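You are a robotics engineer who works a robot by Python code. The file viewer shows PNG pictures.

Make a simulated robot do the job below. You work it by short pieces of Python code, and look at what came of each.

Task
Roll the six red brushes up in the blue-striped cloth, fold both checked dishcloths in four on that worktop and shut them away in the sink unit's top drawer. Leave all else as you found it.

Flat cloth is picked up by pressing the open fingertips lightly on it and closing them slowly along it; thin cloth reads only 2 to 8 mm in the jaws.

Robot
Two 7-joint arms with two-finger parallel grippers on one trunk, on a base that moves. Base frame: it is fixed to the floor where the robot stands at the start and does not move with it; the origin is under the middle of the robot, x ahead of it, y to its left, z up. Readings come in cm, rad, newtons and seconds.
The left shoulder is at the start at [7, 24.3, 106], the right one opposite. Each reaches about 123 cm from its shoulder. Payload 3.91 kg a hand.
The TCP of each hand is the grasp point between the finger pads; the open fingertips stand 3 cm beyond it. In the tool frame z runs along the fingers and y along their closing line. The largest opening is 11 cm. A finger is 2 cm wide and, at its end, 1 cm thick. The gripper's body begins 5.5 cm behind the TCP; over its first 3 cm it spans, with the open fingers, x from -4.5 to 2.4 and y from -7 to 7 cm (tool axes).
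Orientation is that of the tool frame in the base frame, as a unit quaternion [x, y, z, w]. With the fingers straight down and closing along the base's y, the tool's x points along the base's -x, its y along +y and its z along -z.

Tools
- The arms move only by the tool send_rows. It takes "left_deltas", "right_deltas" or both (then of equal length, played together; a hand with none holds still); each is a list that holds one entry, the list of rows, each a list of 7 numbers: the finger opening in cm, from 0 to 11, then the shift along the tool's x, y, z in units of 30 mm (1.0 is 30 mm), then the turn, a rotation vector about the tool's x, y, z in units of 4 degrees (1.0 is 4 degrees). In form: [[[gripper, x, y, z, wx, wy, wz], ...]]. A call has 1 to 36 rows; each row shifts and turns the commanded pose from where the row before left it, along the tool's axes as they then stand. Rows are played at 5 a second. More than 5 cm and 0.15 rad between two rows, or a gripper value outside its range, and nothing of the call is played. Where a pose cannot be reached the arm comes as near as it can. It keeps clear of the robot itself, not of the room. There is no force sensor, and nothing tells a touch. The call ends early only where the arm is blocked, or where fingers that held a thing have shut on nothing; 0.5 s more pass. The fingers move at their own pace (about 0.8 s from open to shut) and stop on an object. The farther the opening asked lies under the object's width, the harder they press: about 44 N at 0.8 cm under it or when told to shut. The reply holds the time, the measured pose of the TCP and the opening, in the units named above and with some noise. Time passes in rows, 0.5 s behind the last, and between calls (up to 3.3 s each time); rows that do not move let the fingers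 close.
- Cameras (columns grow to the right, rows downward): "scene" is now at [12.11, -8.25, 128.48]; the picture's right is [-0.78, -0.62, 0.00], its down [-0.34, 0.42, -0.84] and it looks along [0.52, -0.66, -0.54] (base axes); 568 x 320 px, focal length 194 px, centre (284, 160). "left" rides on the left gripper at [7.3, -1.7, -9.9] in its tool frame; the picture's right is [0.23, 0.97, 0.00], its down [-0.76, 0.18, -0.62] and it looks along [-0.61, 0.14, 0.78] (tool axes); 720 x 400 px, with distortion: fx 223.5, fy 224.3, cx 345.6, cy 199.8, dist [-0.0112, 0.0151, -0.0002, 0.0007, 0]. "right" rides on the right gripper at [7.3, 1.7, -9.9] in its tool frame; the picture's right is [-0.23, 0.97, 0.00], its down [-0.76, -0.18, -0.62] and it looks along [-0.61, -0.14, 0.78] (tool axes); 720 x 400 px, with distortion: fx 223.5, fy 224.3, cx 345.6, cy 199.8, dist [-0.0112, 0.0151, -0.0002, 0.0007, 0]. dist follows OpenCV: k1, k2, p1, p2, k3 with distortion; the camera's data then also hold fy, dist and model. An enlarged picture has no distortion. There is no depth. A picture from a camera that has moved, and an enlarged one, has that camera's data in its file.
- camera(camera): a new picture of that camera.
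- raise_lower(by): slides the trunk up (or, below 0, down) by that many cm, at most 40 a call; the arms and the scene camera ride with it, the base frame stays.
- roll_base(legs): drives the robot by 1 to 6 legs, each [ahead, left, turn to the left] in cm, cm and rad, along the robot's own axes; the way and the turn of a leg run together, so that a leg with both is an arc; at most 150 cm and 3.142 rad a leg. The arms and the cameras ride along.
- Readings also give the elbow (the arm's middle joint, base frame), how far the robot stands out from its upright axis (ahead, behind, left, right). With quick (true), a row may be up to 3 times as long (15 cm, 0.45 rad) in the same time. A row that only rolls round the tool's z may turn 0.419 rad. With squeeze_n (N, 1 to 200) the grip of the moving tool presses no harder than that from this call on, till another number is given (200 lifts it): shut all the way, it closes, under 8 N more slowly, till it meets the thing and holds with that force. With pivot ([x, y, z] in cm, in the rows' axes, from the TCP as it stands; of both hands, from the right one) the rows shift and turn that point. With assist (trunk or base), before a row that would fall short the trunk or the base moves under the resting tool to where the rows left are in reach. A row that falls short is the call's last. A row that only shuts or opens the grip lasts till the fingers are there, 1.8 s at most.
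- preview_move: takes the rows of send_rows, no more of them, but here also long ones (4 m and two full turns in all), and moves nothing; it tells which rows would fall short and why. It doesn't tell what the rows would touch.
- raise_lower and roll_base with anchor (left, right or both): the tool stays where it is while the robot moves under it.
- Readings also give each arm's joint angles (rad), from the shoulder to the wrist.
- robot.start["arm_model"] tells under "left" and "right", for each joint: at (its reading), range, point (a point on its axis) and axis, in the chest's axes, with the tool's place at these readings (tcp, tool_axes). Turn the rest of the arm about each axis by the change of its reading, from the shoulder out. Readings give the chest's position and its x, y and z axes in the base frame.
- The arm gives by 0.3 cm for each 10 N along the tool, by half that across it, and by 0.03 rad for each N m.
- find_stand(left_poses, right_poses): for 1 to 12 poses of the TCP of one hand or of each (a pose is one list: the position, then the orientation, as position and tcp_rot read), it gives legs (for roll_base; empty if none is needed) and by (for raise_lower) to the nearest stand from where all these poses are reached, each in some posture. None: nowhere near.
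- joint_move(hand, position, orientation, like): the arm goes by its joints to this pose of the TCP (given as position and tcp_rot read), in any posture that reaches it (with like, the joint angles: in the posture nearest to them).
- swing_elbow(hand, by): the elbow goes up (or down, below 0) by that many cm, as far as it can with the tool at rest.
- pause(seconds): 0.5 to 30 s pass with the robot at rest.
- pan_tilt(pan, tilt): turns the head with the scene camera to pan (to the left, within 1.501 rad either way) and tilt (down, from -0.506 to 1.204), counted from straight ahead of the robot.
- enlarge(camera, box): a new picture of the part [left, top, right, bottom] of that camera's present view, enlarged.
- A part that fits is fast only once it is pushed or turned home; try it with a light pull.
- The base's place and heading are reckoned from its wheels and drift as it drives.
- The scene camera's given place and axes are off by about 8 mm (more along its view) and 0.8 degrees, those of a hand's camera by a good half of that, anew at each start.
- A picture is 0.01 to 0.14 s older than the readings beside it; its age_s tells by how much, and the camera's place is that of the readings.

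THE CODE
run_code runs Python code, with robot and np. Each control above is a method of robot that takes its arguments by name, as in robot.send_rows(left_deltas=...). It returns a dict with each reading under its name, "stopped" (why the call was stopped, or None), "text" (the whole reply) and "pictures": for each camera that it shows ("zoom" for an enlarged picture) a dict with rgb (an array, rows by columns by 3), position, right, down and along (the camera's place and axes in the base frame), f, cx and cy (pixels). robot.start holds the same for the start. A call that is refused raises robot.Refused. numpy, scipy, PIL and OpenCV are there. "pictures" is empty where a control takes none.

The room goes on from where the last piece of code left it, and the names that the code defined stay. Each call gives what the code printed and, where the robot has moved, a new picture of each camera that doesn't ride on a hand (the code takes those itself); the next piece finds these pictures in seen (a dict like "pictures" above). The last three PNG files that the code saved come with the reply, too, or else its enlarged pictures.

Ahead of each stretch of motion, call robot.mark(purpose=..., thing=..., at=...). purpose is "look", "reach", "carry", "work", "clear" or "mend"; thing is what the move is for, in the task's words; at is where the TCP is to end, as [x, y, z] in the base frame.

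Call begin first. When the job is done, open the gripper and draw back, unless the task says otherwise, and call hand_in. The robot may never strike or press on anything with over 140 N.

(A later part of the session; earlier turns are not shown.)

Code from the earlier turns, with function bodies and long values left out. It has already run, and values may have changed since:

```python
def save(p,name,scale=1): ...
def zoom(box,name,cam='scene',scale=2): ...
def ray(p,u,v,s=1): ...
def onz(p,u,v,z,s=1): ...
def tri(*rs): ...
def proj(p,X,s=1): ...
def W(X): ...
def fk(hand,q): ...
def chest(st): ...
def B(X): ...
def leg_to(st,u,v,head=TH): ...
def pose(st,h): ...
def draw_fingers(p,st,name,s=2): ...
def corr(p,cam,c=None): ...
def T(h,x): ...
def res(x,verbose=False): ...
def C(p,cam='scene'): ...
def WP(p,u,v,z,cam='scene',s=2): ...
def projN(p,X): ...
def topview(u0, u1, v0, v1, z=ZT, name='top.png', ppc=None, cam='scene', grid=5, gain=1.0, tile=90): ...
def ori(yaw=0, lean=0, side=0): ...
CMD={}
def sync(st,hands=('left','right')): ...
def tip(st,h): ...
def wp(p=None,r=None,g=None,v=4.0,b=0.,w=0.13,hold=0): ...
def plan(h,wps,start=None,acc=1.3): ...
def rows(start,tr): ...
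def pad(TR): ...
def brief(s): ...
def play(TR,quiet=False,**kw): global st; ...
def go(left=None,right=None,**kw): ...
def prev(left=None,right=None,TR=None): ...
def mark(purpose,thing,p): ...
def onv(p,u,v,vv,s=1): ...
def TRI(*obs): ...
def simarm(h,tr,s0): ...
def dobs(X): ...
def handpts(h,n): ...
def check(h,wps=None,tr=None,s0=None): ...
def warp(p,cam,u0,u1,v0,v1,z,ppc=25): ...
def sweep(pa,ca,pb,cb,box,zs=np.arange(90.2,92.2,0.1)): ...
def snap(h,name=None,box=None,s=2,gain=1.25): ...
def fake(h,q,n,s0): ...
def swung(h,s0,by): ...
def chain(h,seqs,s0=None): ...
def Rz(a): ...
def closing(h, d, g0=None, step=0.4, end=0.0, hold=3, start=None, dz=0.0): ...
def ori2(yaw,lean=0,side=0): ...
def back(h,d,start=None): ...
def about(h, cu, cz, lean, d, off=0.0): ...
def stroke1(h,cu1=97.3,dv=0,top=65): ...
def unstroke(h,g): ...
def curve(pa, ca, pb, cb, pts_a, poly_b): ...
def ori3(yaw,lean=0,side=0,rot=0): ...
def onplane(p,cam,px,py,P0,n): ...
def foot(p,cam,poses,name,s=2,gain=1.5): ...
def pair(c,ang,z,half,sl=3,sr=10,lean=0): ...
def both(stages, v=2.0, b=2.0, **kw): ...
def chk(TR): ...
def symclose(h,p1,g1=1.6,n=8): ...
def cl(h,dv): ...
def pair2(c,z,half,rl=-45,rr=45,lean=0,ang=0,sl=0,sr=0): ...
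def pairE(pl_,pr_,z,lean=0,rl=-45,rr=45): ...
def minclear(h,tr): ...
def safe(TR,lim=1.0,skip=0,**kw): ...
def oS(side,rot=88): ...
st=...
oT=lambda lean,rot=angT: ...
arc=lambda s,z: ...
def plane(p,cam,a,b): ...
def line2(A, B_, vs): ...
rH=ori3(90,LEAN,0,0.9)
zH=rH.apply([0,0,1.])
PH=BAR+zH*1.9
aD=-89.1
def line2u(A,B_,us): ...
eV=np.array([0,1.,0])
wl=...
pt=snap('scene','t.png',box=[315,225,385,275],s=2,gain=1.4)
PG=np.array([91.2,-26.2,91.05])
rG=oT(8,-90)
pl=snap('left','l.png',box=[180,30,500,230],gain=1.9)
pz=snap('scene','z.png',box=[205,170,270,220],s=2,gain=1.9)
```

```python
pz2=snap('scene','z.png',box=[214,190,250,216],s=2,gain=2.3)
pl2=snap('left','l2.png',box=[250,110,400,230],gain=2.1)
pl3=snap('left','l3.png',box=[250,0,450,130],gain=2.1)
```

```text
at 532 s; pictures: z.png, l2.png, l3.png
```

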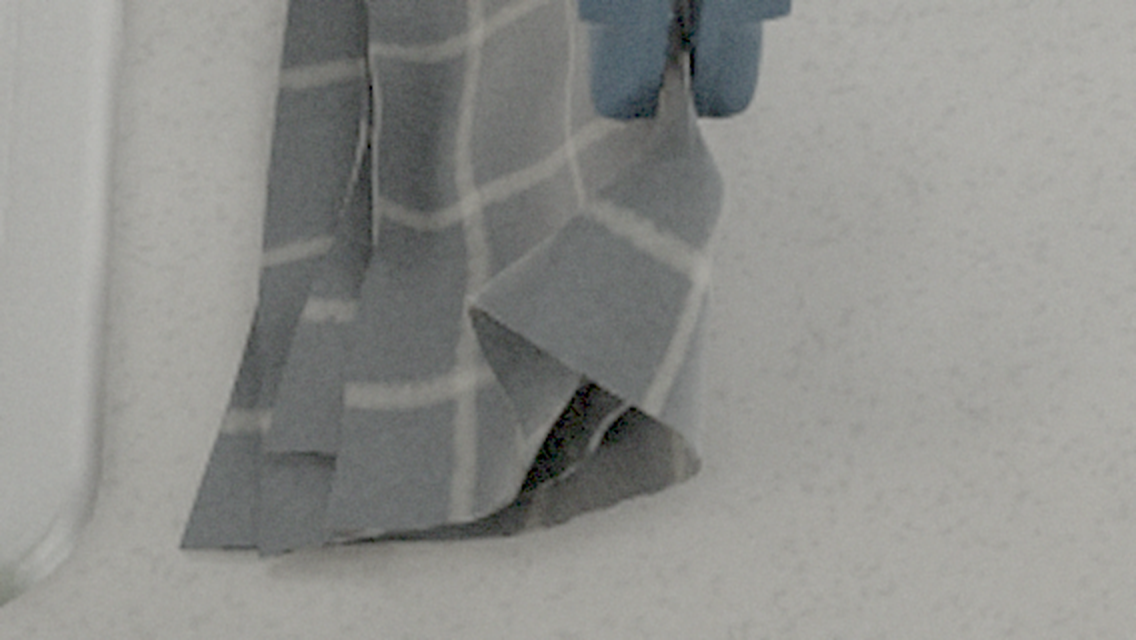

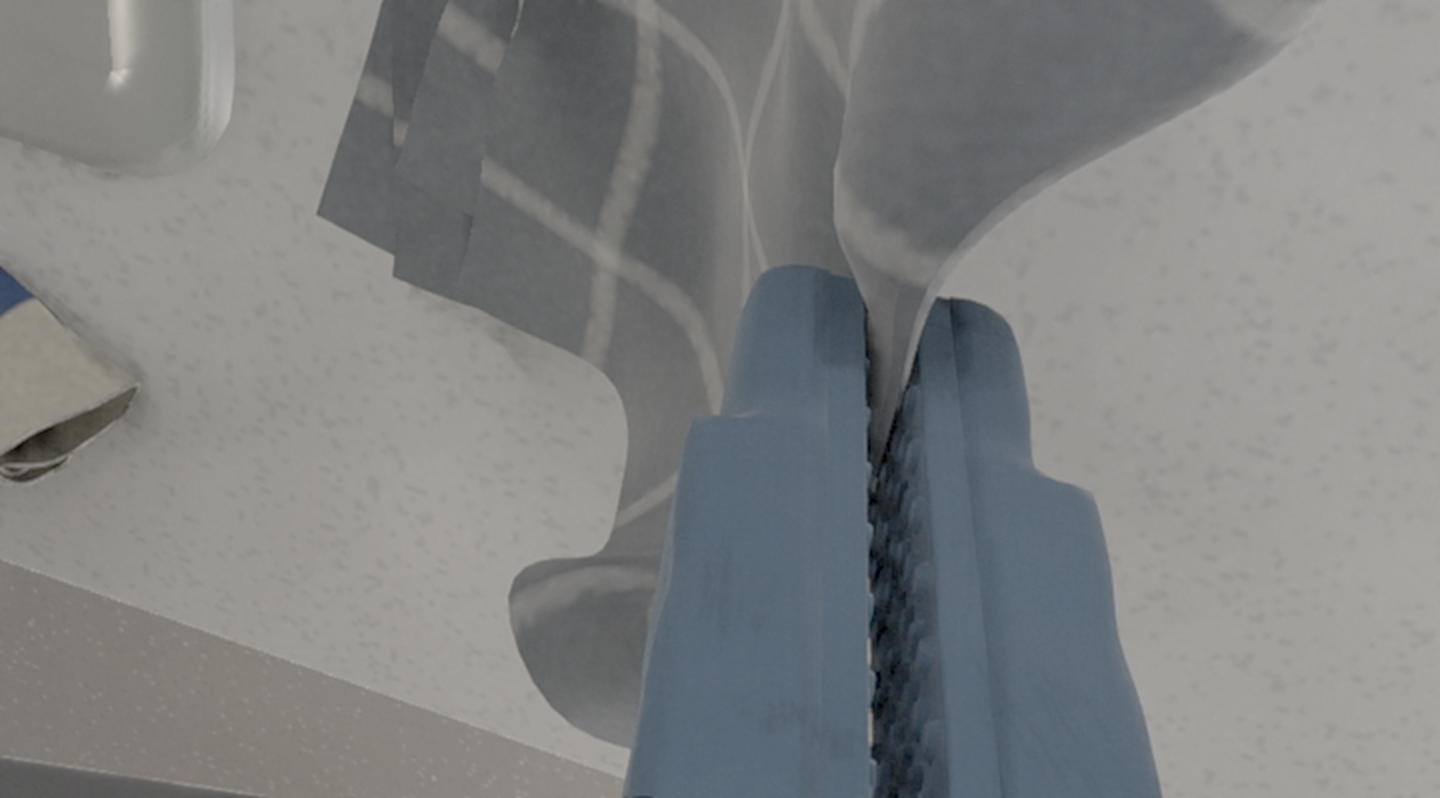

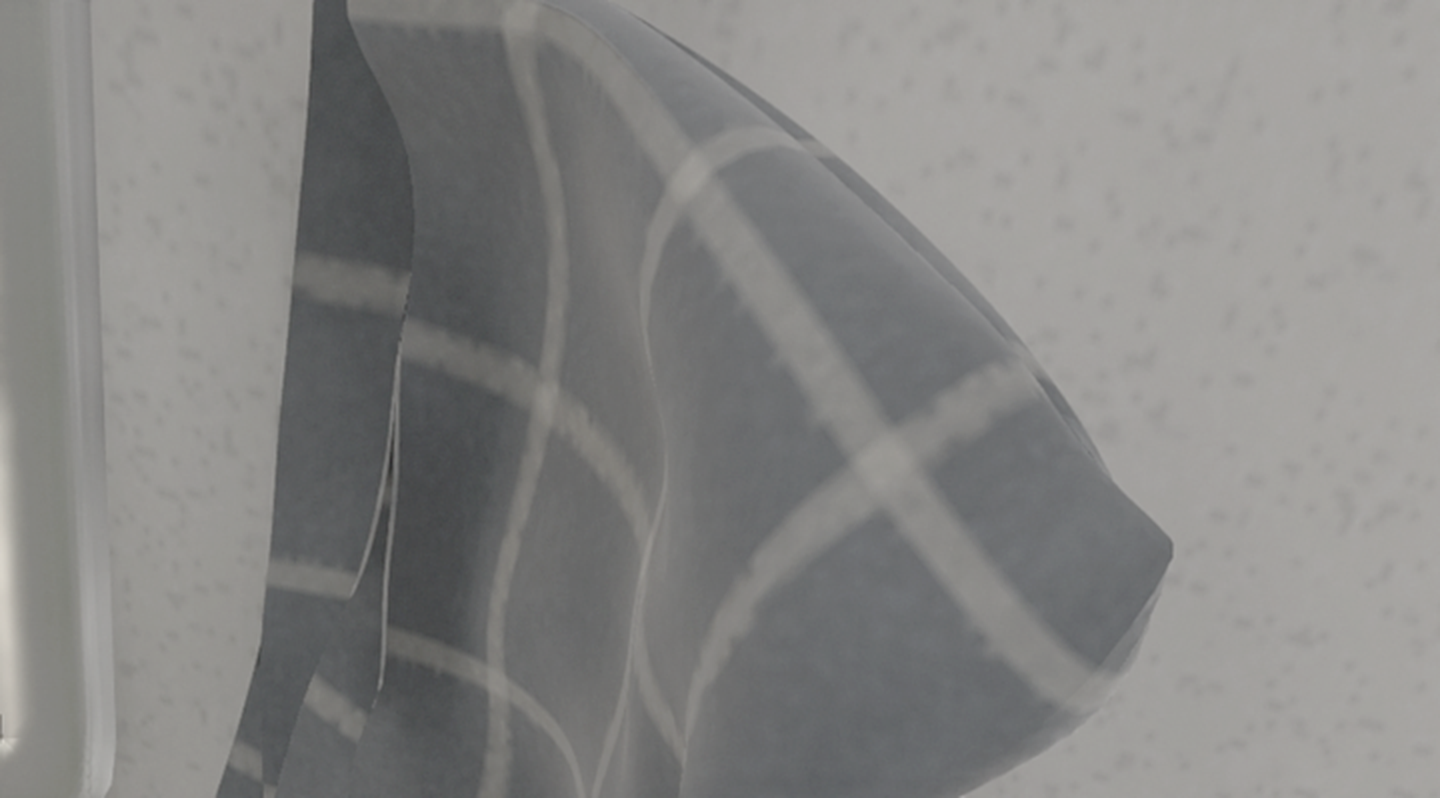

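```python
wl=[wp([90,-24,106],oT(18,-90),v=1.8,b=4),wp([70,-35,105],oT(22,-89.5),v=3.0,b=6),wp([66.8,-41,98],oT(24,aD),v=2.5,b=3),wp([66.8,-40.3,91.5],oT(25,aD),v=1.8)]
w5=[wp([66.8,-40,88.8],oT(26,aD),v=1.2,b=1.5),wp([66.8,-43.8,86.2],oT(28,aD),v=1.2,b=2),wp([66.8,-49.3,82.8],oT(30,aD),v=1.2,b=2),wp([66.8,-51.7,80],oT(22,aD),v=1.1,b=1),wp([66.8,-52.6,78.15],oT(14,aD),v=0.7)]
check('left',wl+w5)
tr=plan('left',wl+w5); print(len(tr))
txt=robot.preview_move(left_deltas=[rows(CMD['left'],tr[1::2]+[tr[-1]])])['text']; print(txt)
if txt.startswith('every'):
    safe({'left':plan('left',wl)})
    pl=snap('left','l.png',box=[180,10,500,210],gain=1.9)
    pz=snap('scene','z.png',box=[255,235,335,295],s=2,gain=1.9)
```

```text
left 40 rows; end elbow [ 87.46 -15.96 117.95] q [ 1.1  -0.06 -2.12  1.81  1.09 -1.46 -1.05] maxerr 0.0001 {'hand-jug': 5.9, 'arm-jug': 6.2, 'arm-spout': 7.4}
40
every row is in reach
left 21 rows; end elbow [ 91.52  -8.47 126.32] q [ 1.27  0.08 -2.07  2.13  1.28 -1.67 -0.96] maxerr 0.0001 {}
left tip [ 66.94 -40.37  91.53] cmd [ 66.8 -40.3  91.5] g 0.33 elbow [ 91.45  -8.4  126.5 ] q [1.274, 0.087, -2.075, 2.129, 1.264, -1.663, -0.958]
right tip [ 52.19 -59.95  79.62] cmd [ 52.23 -59.87  79.66] g 1.17 elbow [  48.26 -101.88  112.4 ] q [0.291, 0.986, -2.096, 2.183, -1.164, -1.663, 0.501]
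t 537.0 stopped None
at 538 s; pictures: scene, l.png, z.png
```

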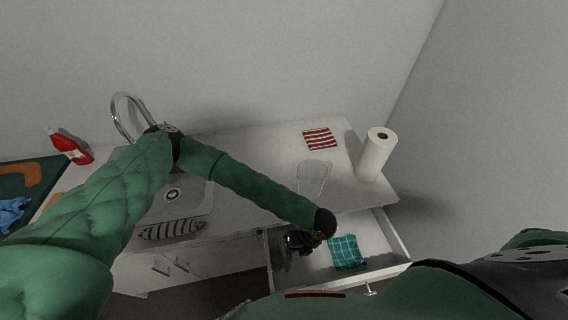

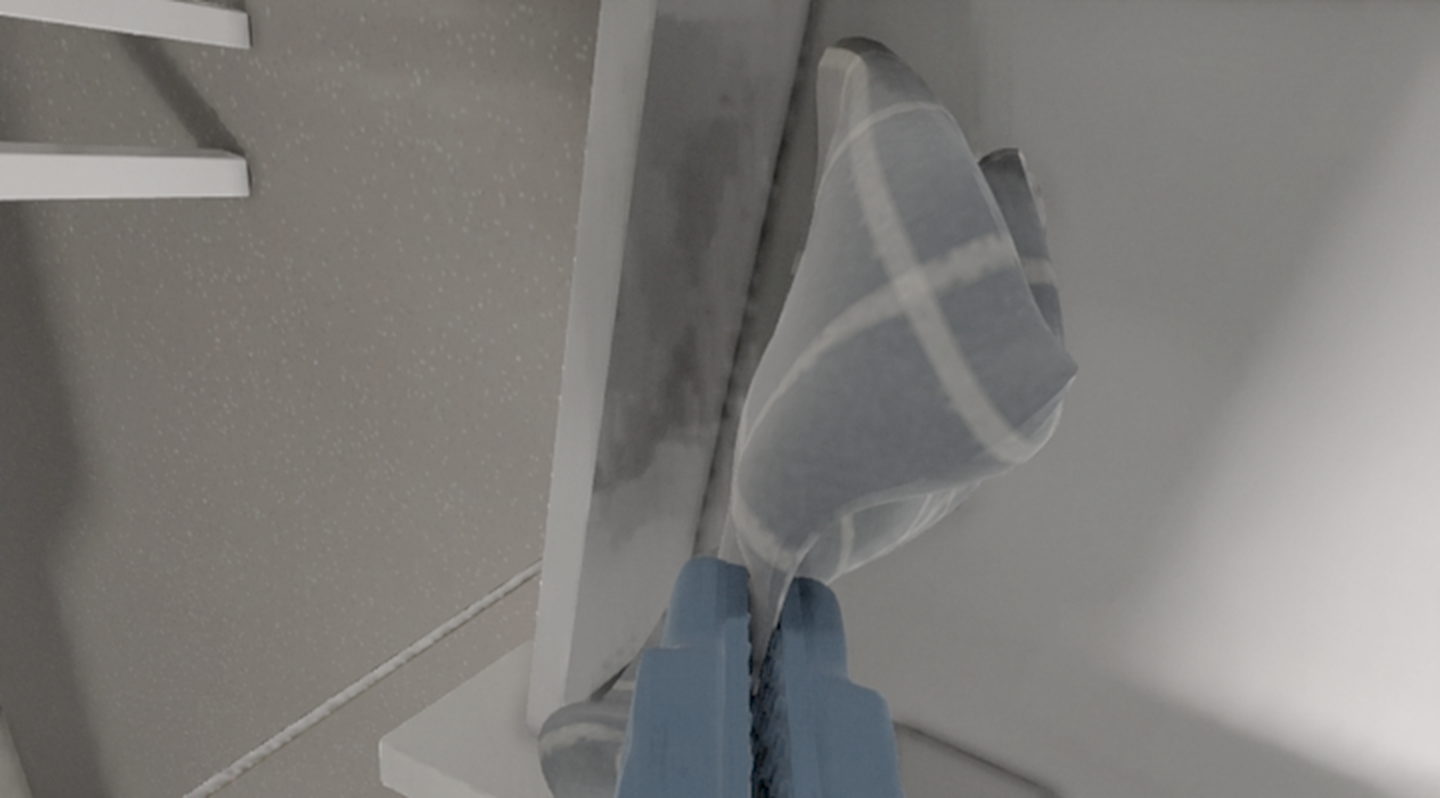

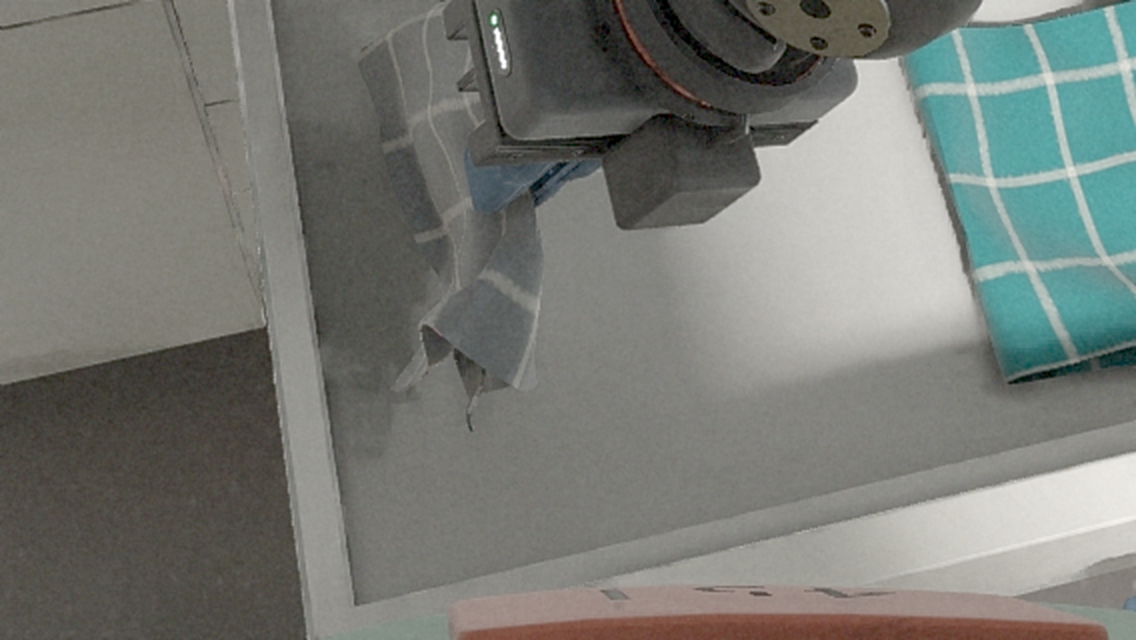

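```python
safe({'left':plan('left',w5[:2]+[dict(w5[2],b=0)])})
pl=snap('left','l.png',box=[180,10,500,210],gain=1.9)
pz=snap('scene','z.png',box=[262,235,332,290],s=2,gain=1.9)
```

```text
left 12 rows; end elbow [ 88.27 -18.85 120.55] q [ 1.15 -0.11 -2.12  1.81  1.29 -1.68 -1.03] maxerr 0.0001 {'hand-jug': 5.9, 'arm-jug': 6.2, 'arm-spout': 7.3}
left tip [ 66.89 -49.4   82.82] cmd [ 66.8 -49.3  82.8] g 0.33 elbow [ 88.18 -18.75 120.4 ] q [1.148, -0.106, -2.115, 1.808, 1.281, -1.686, -1.03]
right tip [ 52.19 -59.95  79.62] cmd [ 52.23 -59.87  79.66] g 1.17 elbow [  48.26 -101.88  112.4 ] q [0.291, 0.986, -2.096, 2.185, -1.162, -1.663, 0.497]
t 540.9 stopped None
at 541 s; pictures: scene, l.png, z.png
```

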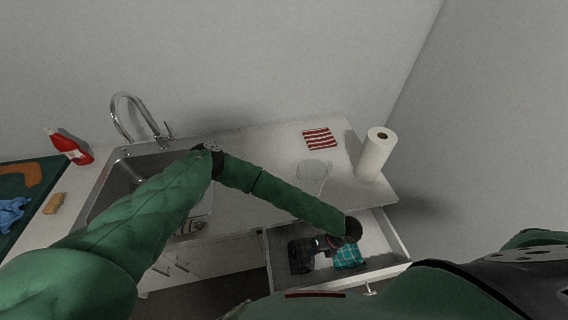

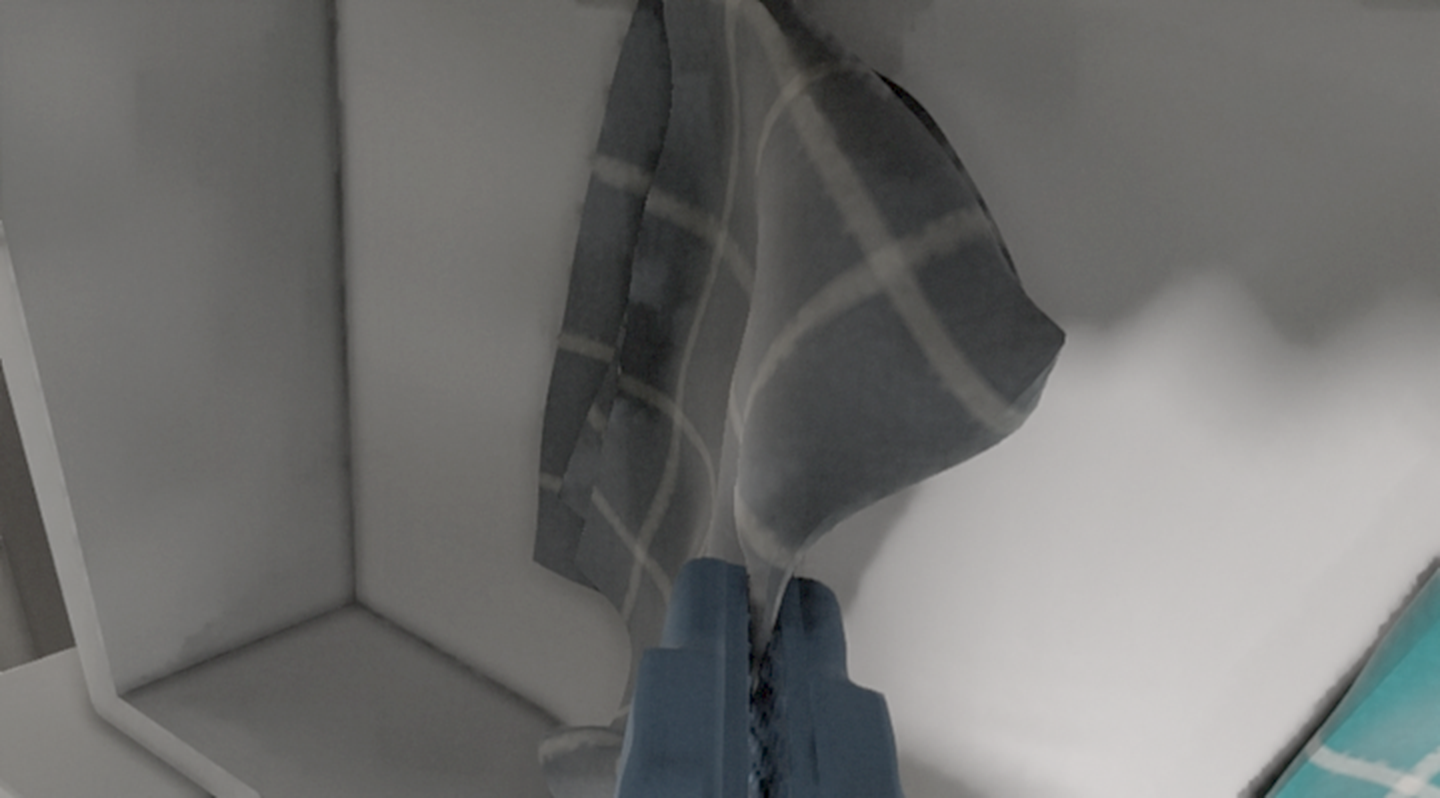

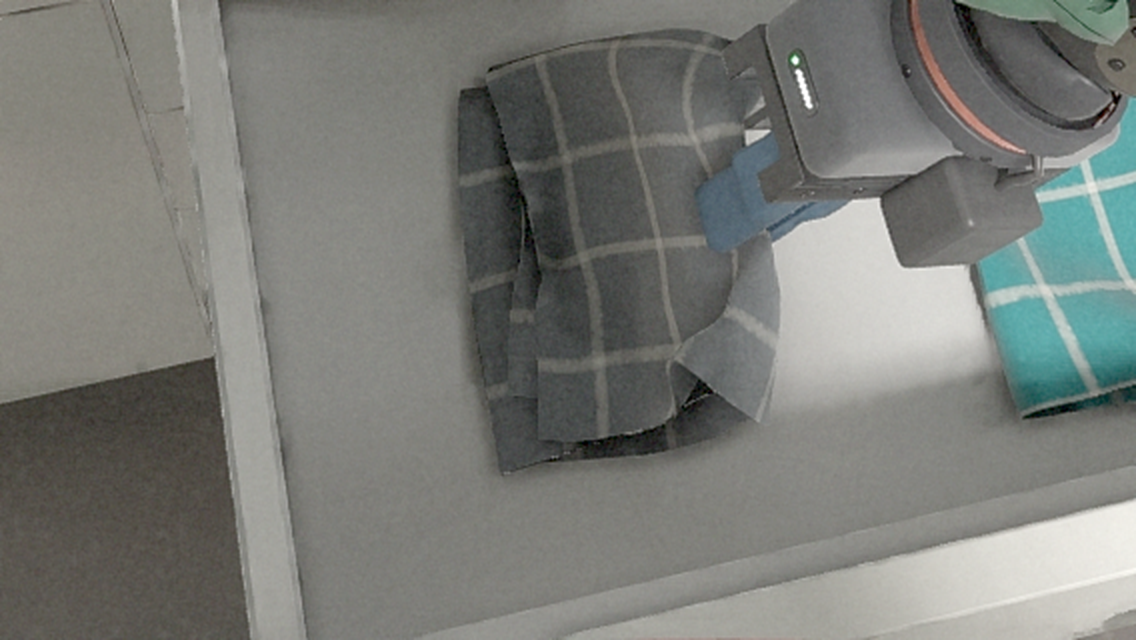

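```python
Pe=np.array([66.8,-51.9,78.05])
safe({'left':plan('left',[wp([66.8,-51.2,80],oT(21,aD),v=1.1,b=1),wp(Pe,oT(12,aD),v=0.7)])},quiet=True)
mark('clear','grey checked dishcloth',[66.8,-56,88])
wl=[wp(Pe-eV*0.55,g=1.5,v=0.4),wp(Pe-eV*1.2+[0,0,0.05],g=2.8,v=0.5),wp(Pe-eV*1.7+[0,0,0.1],g=3.8,v=0.4,hold=1),wp(Pe-eV*2.4+[0,0,3.2],v=1.0,b=1.5),wp([66.8,-55,88],oT(8,aD),v=2.0)]
safe({'left':plan('left',wl)})
pl=snap('left','l.png',box=[130,10,490,230],gain=1.9)
pz=snap('scene','z.png',box=[272,235,342,290],s=2,gain=1.9)
```

```text
left 7 rows; end elbow [ 87.47 -14.57 117.96] q [ 1.1  -0.03 -2.12  1.84  1.05 -1.43 -1.05] maxerr 0.0001 {'hand-jug': 5.9, 'arm-jug': 6.2, 'arm-spout': 7.4}
left 15 rows; end elbow [ 89.7  -15.26 122.54] q [ 1.19 -0.04 -2.01  1.96  1.13 -1.48 -1.  ] maxerr 0.0001 {'hand-jug': 6.0, 'arm-jug': 7.1}
left tip [ 66.89 -55.09  88.08] cmd [ 66.8 -55.   88. ] g 3.76 elbow [ 89.63 -15.22 122.3 ] q [1.187, -0.037, -2.007, 1.965, 1.112, -1.482, -0.997]
right tip [ 52.19 -59.96  79.62] cmd [ 52.23 -59.87  79.66] g 1.17 elbow [  48.26 -101.88  112.3 ] q [0.291, 0.986, -2.096, 2.187, -1.164, -1.665, 0.497]
t 545.9 stopped None
at 546 s; pictures: scene, l.png, z.png
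```

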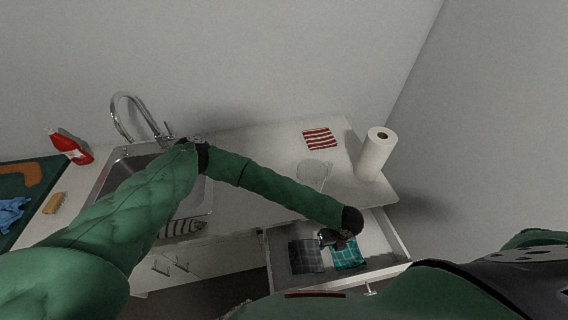

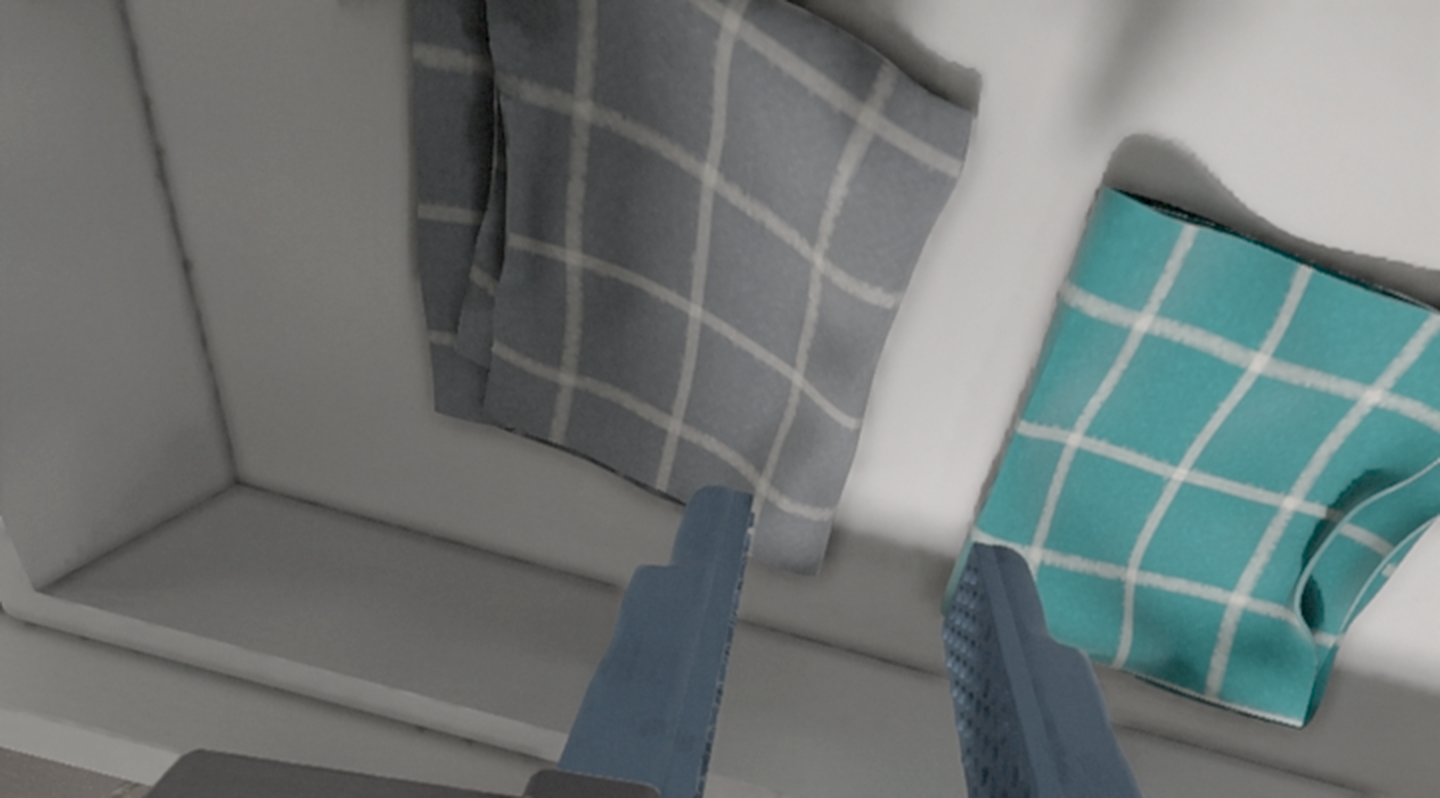

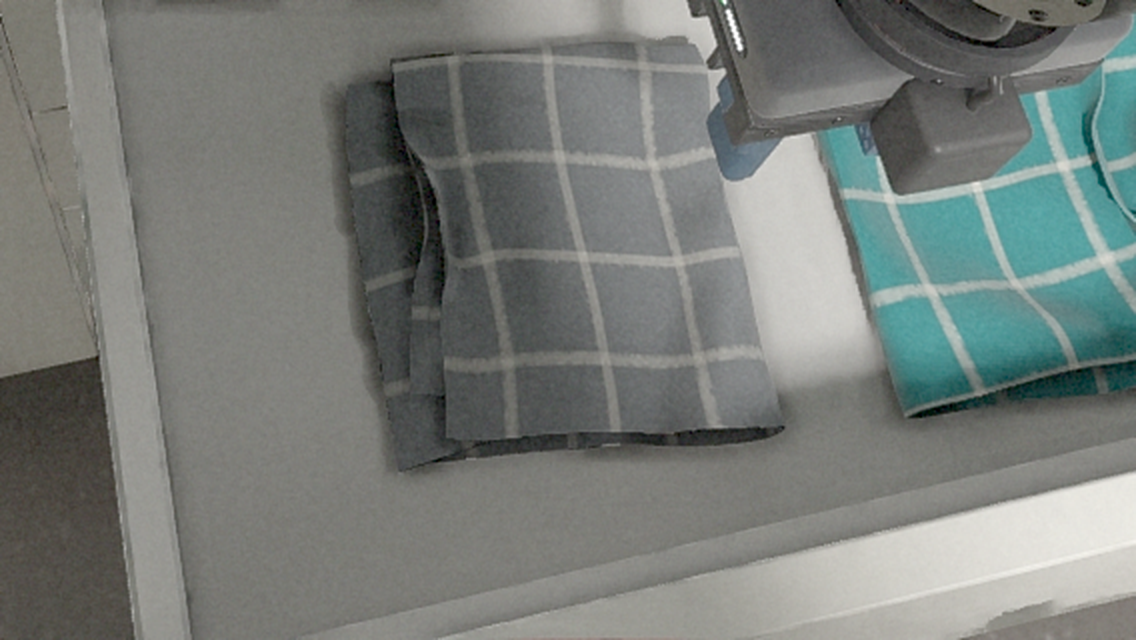

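```python
pl2=snap('left','l.png',box=[210,70,310,150],gain=2.2)
pz2=snap('scene','z.png',box=[285,255,315,280],s=2,gain=2.2)
for nm,q in (('bot near',(400,470)),('top near',(448,438)),('inner top',(410,395)),('fold near',(783,430)),('fold far',(692,42)),('top far',(392,62)),('bot far',(346,88))):
    print(nm,np.round(WP(pz,*q,77.8),1))
```

```text
bot near [ 61.8 -41.2  77.8]
top near [ 62.5 -43.   77.8]
inner top [ 64.  -42.   77.8]
fold near [ 60.6 -54.2  77.8]
fold far [ 73.6 -54.9  77.8]
top far [ 75.  -43.7  77.8]
bot far [ 74.4 -41.8  77.8]
at 546 s; pictures: l.png, z.png
```

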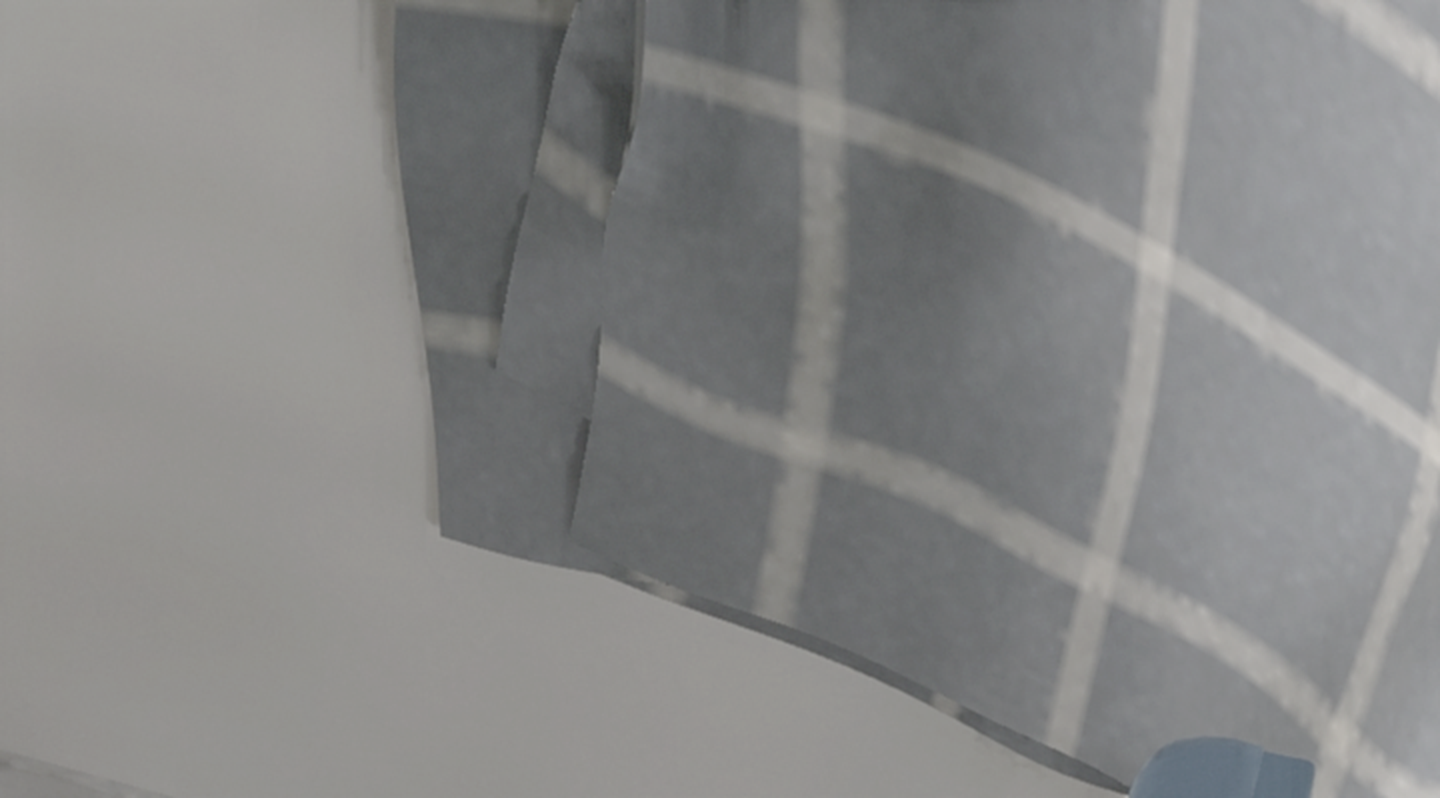

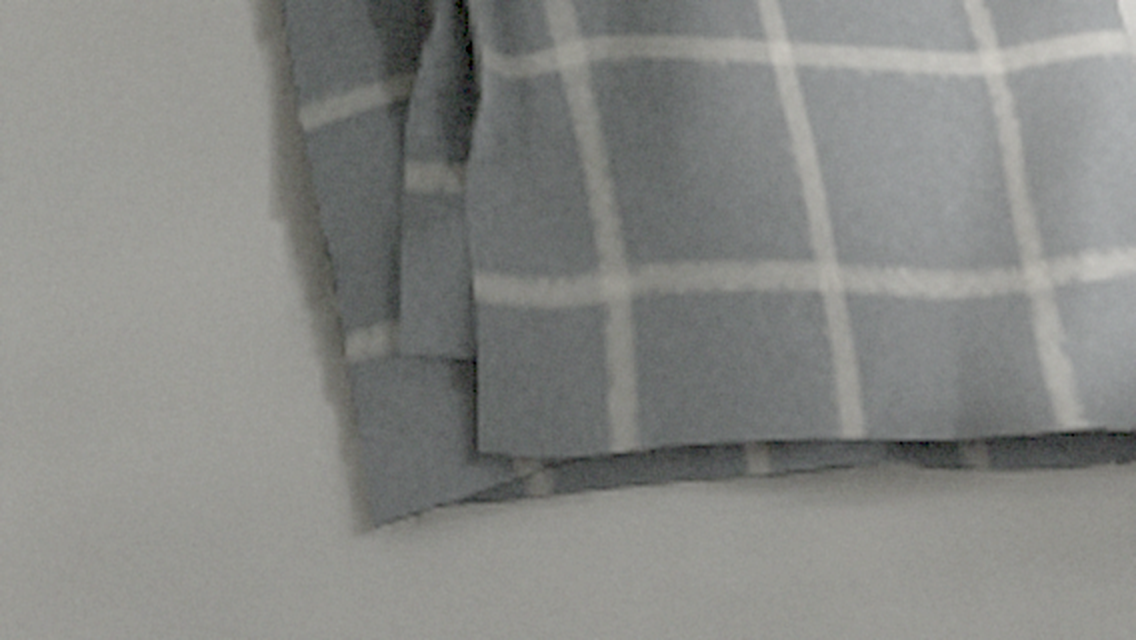

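```python
wl=[wp([67,-50,96],oT(3,aD),g=6,v=3,b=4),wp([69,-33,97.5],oT(0,aD),v=3)]
mark('clear','grey checked dishcloth',[69,-33,97.5])
safe({'left':plan('left',wl)},quiet=True)
pt=snap('scene','t.png',box=[262,215,402,290],s=2,gain=1.6)
mark('work',"sink unit's top drawer",PH+[0,0,-3]-zH*3)
safe({'right':plan('right',[wp(PH+[-3,-0.05,0],rH,v=1.9,b=1.5),wp(PH+[0.3,0,0],v=0.6,hold=1)],acc=0.4)})
pr=snap('right','r.png',gain=1.4)
pd5=snap('scene','d.png',box=[250,200,390,270],s=2,gain=1.4)
```

```text
left 11 rows; end elbow [ 88.13  11.79 131.55] q [ 1.35  0.47 -2.03  2.43  1.01 -1.38 -1.08] maxerr 0.0001 {'hand-jug': 6.0}
right 22 rows; end elbow [  58.92 -101.73  117.3 ] q [ 0.63  0.99 -1.9   2.12 -0.74 -1.32  0.44] maxerr 0.0001 {'hand-jug': 3.7}
left tip [ 69.03 -33.11  97.63] cmd [ 69.  -33.   97.5] g 5.96 elbow [ 88.26  11.5  131.3 ] q [1.346, 0.468, -2.026, 2.428, 1.004, -1.388, -1.068]
right tip [ 80.3  -59.65  79.66] cmd [ 80.53 -59.47  79.66] g 1.17 elbow [  58.7  -101.97  117.09] q [0.625, 0.997, -1.894, 2.124, -0.752, -1.332, 0.438]
t 553.1 stopped None
at 553 s; pictures: scene, t.png, r.png, d.png
```

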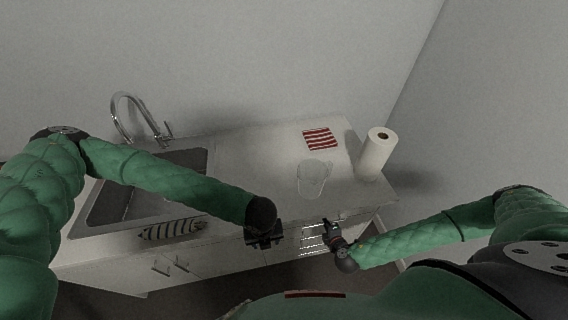

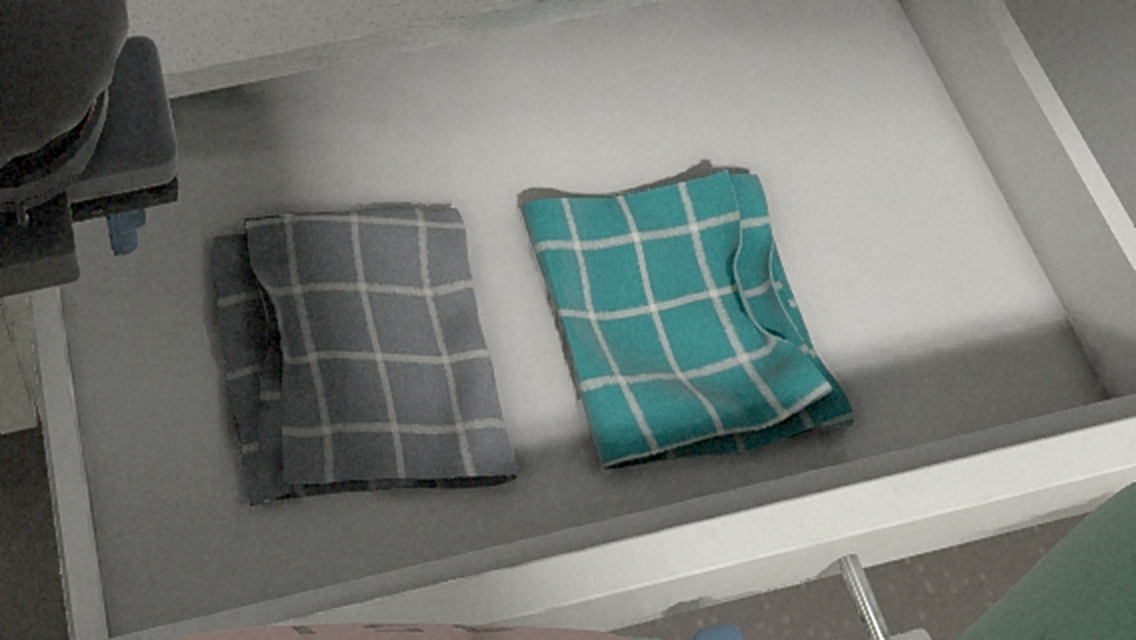

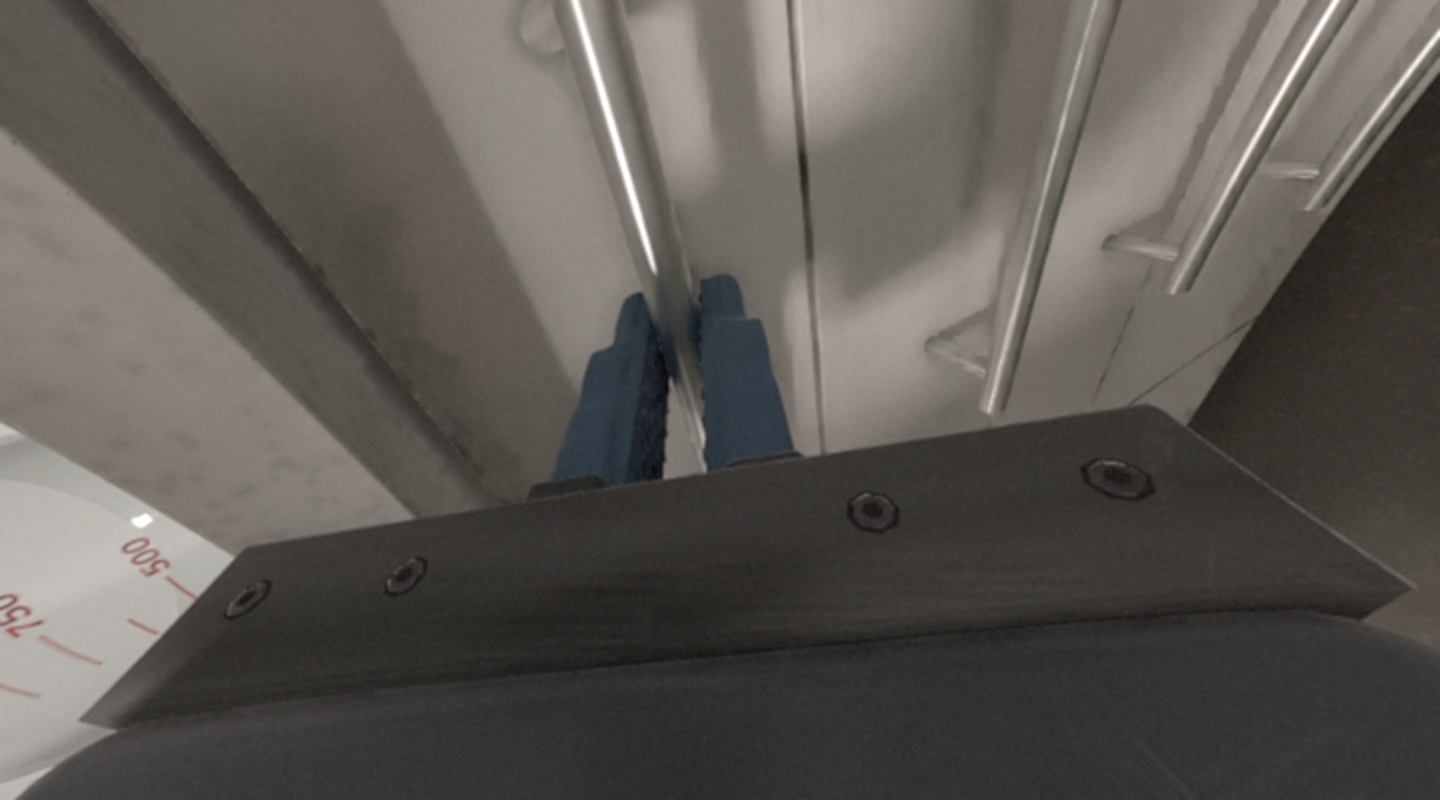

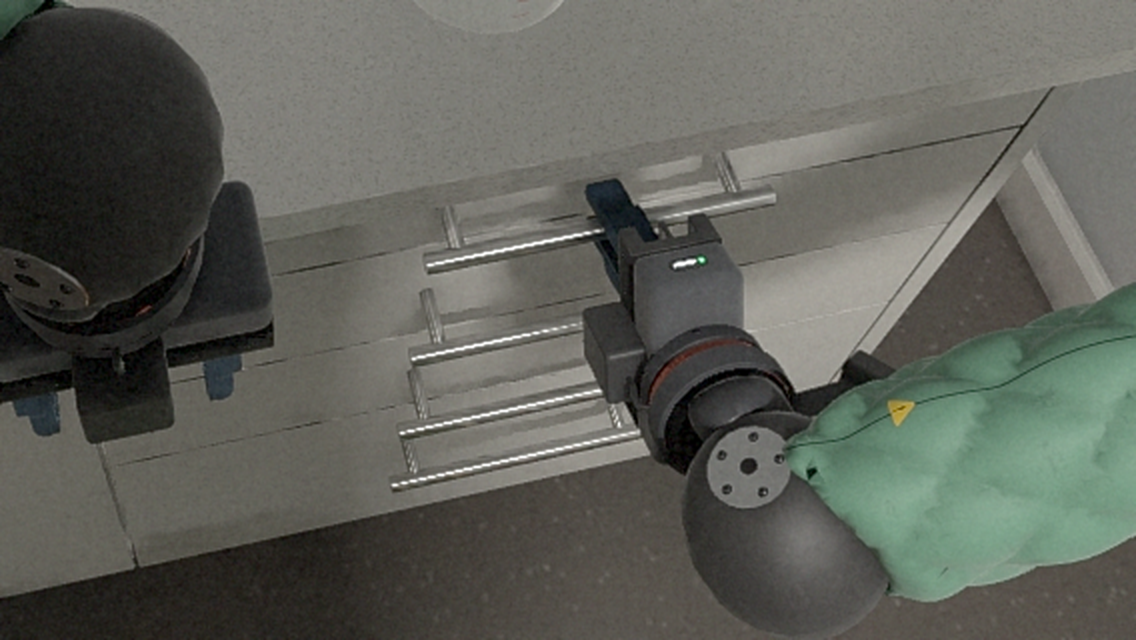

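```python
P2=PH+np.array([0.08,-0.1,0])
mark('clear',"sink unit's top drawer",P2-zH*15+[0,0,-3]-zH*3)
safe({'right':plan('right',[wp(P2,g=3.6,v=0.5,hold=3),wp(P2-zH*4,v=1.5,b=2),wp(P2-zH*15,g=6,v=3)])})
pd6=snap('scene','d.png',box=[270,200,370,260],s=2,gain=1.25)
print('bar now',np.round(WP(pd6,390,304,80.55),2))
pz=snap('scene','z.png',box=[130,200,215,255],s=2,gain=1.8)
ps=snap('scene','s.png',gain=1.4)
```

```text
right 12 rows; end elbow [  53.27 -104.83  118.96] q [ 0.51  1.09 -1.99  2.35 -0.92 -1.51  0.38] maxerr 0.0001 {'hand-jug': 3.2}
left tip [ 69.08 -33.08  97.61] cmd [ 69.  -33.   97.5] g 5.96 elbow [ 88.26  11.5  131.3 ] q [1.346, 0.468, -2.026, 2.426, 1.004, -1.386, -1.07]
right tip [ 67.   -59.78  86.71] cmd [ 67.06 -59.78  86.7 ] g 5.96 elbow [  53.44 -104.7   118.6 ] q [0.517, 1.082, -2.002, 2.344, -0.937, -1.518, 0.382]
t 555.9 stopped None
bar now [ 78.17 -49.29  80.55]
at 556 s; pictures: scene, d.png, z.png, s.png
```

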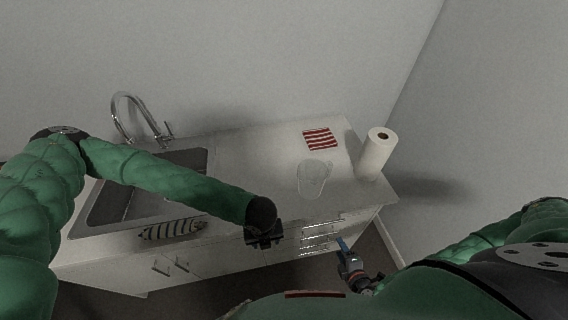

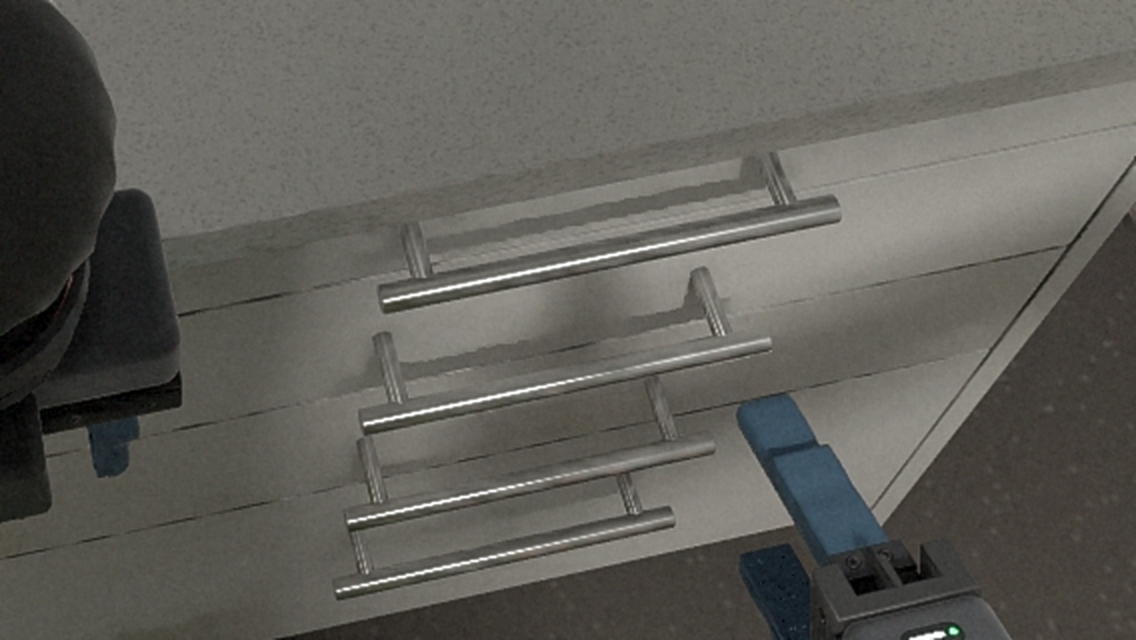

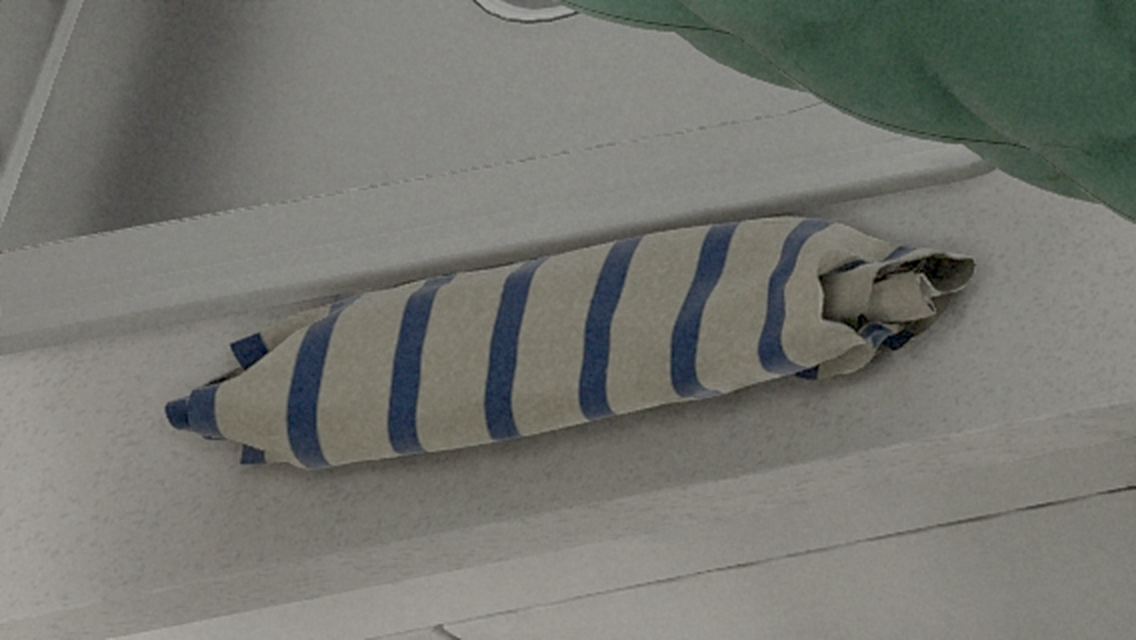

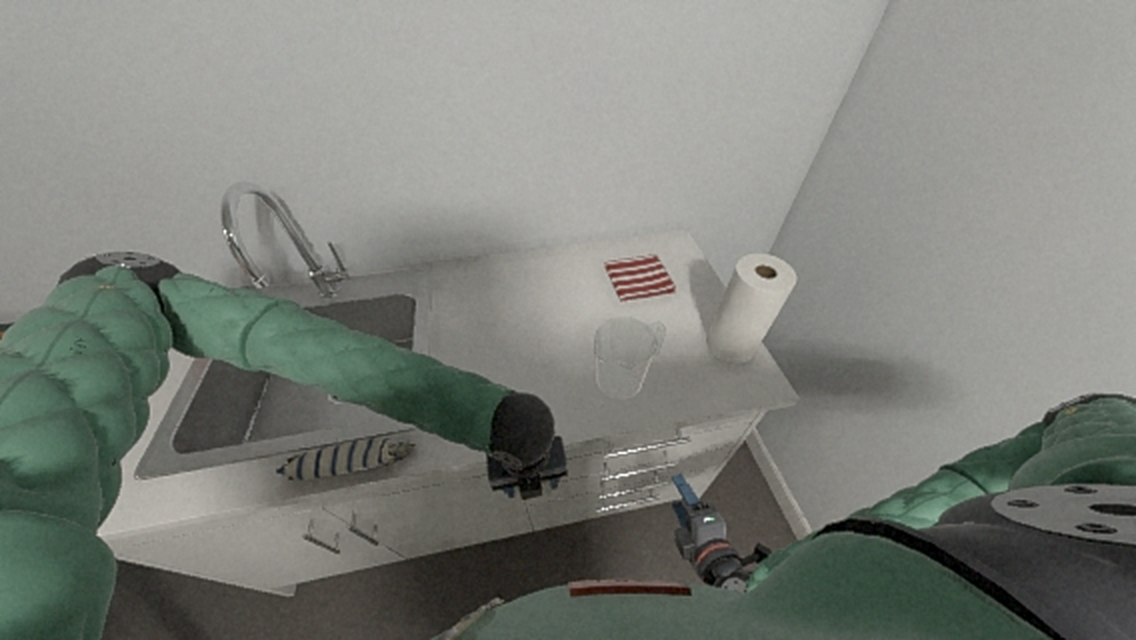

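Request:
hand_in()

```text
Handed in.
```

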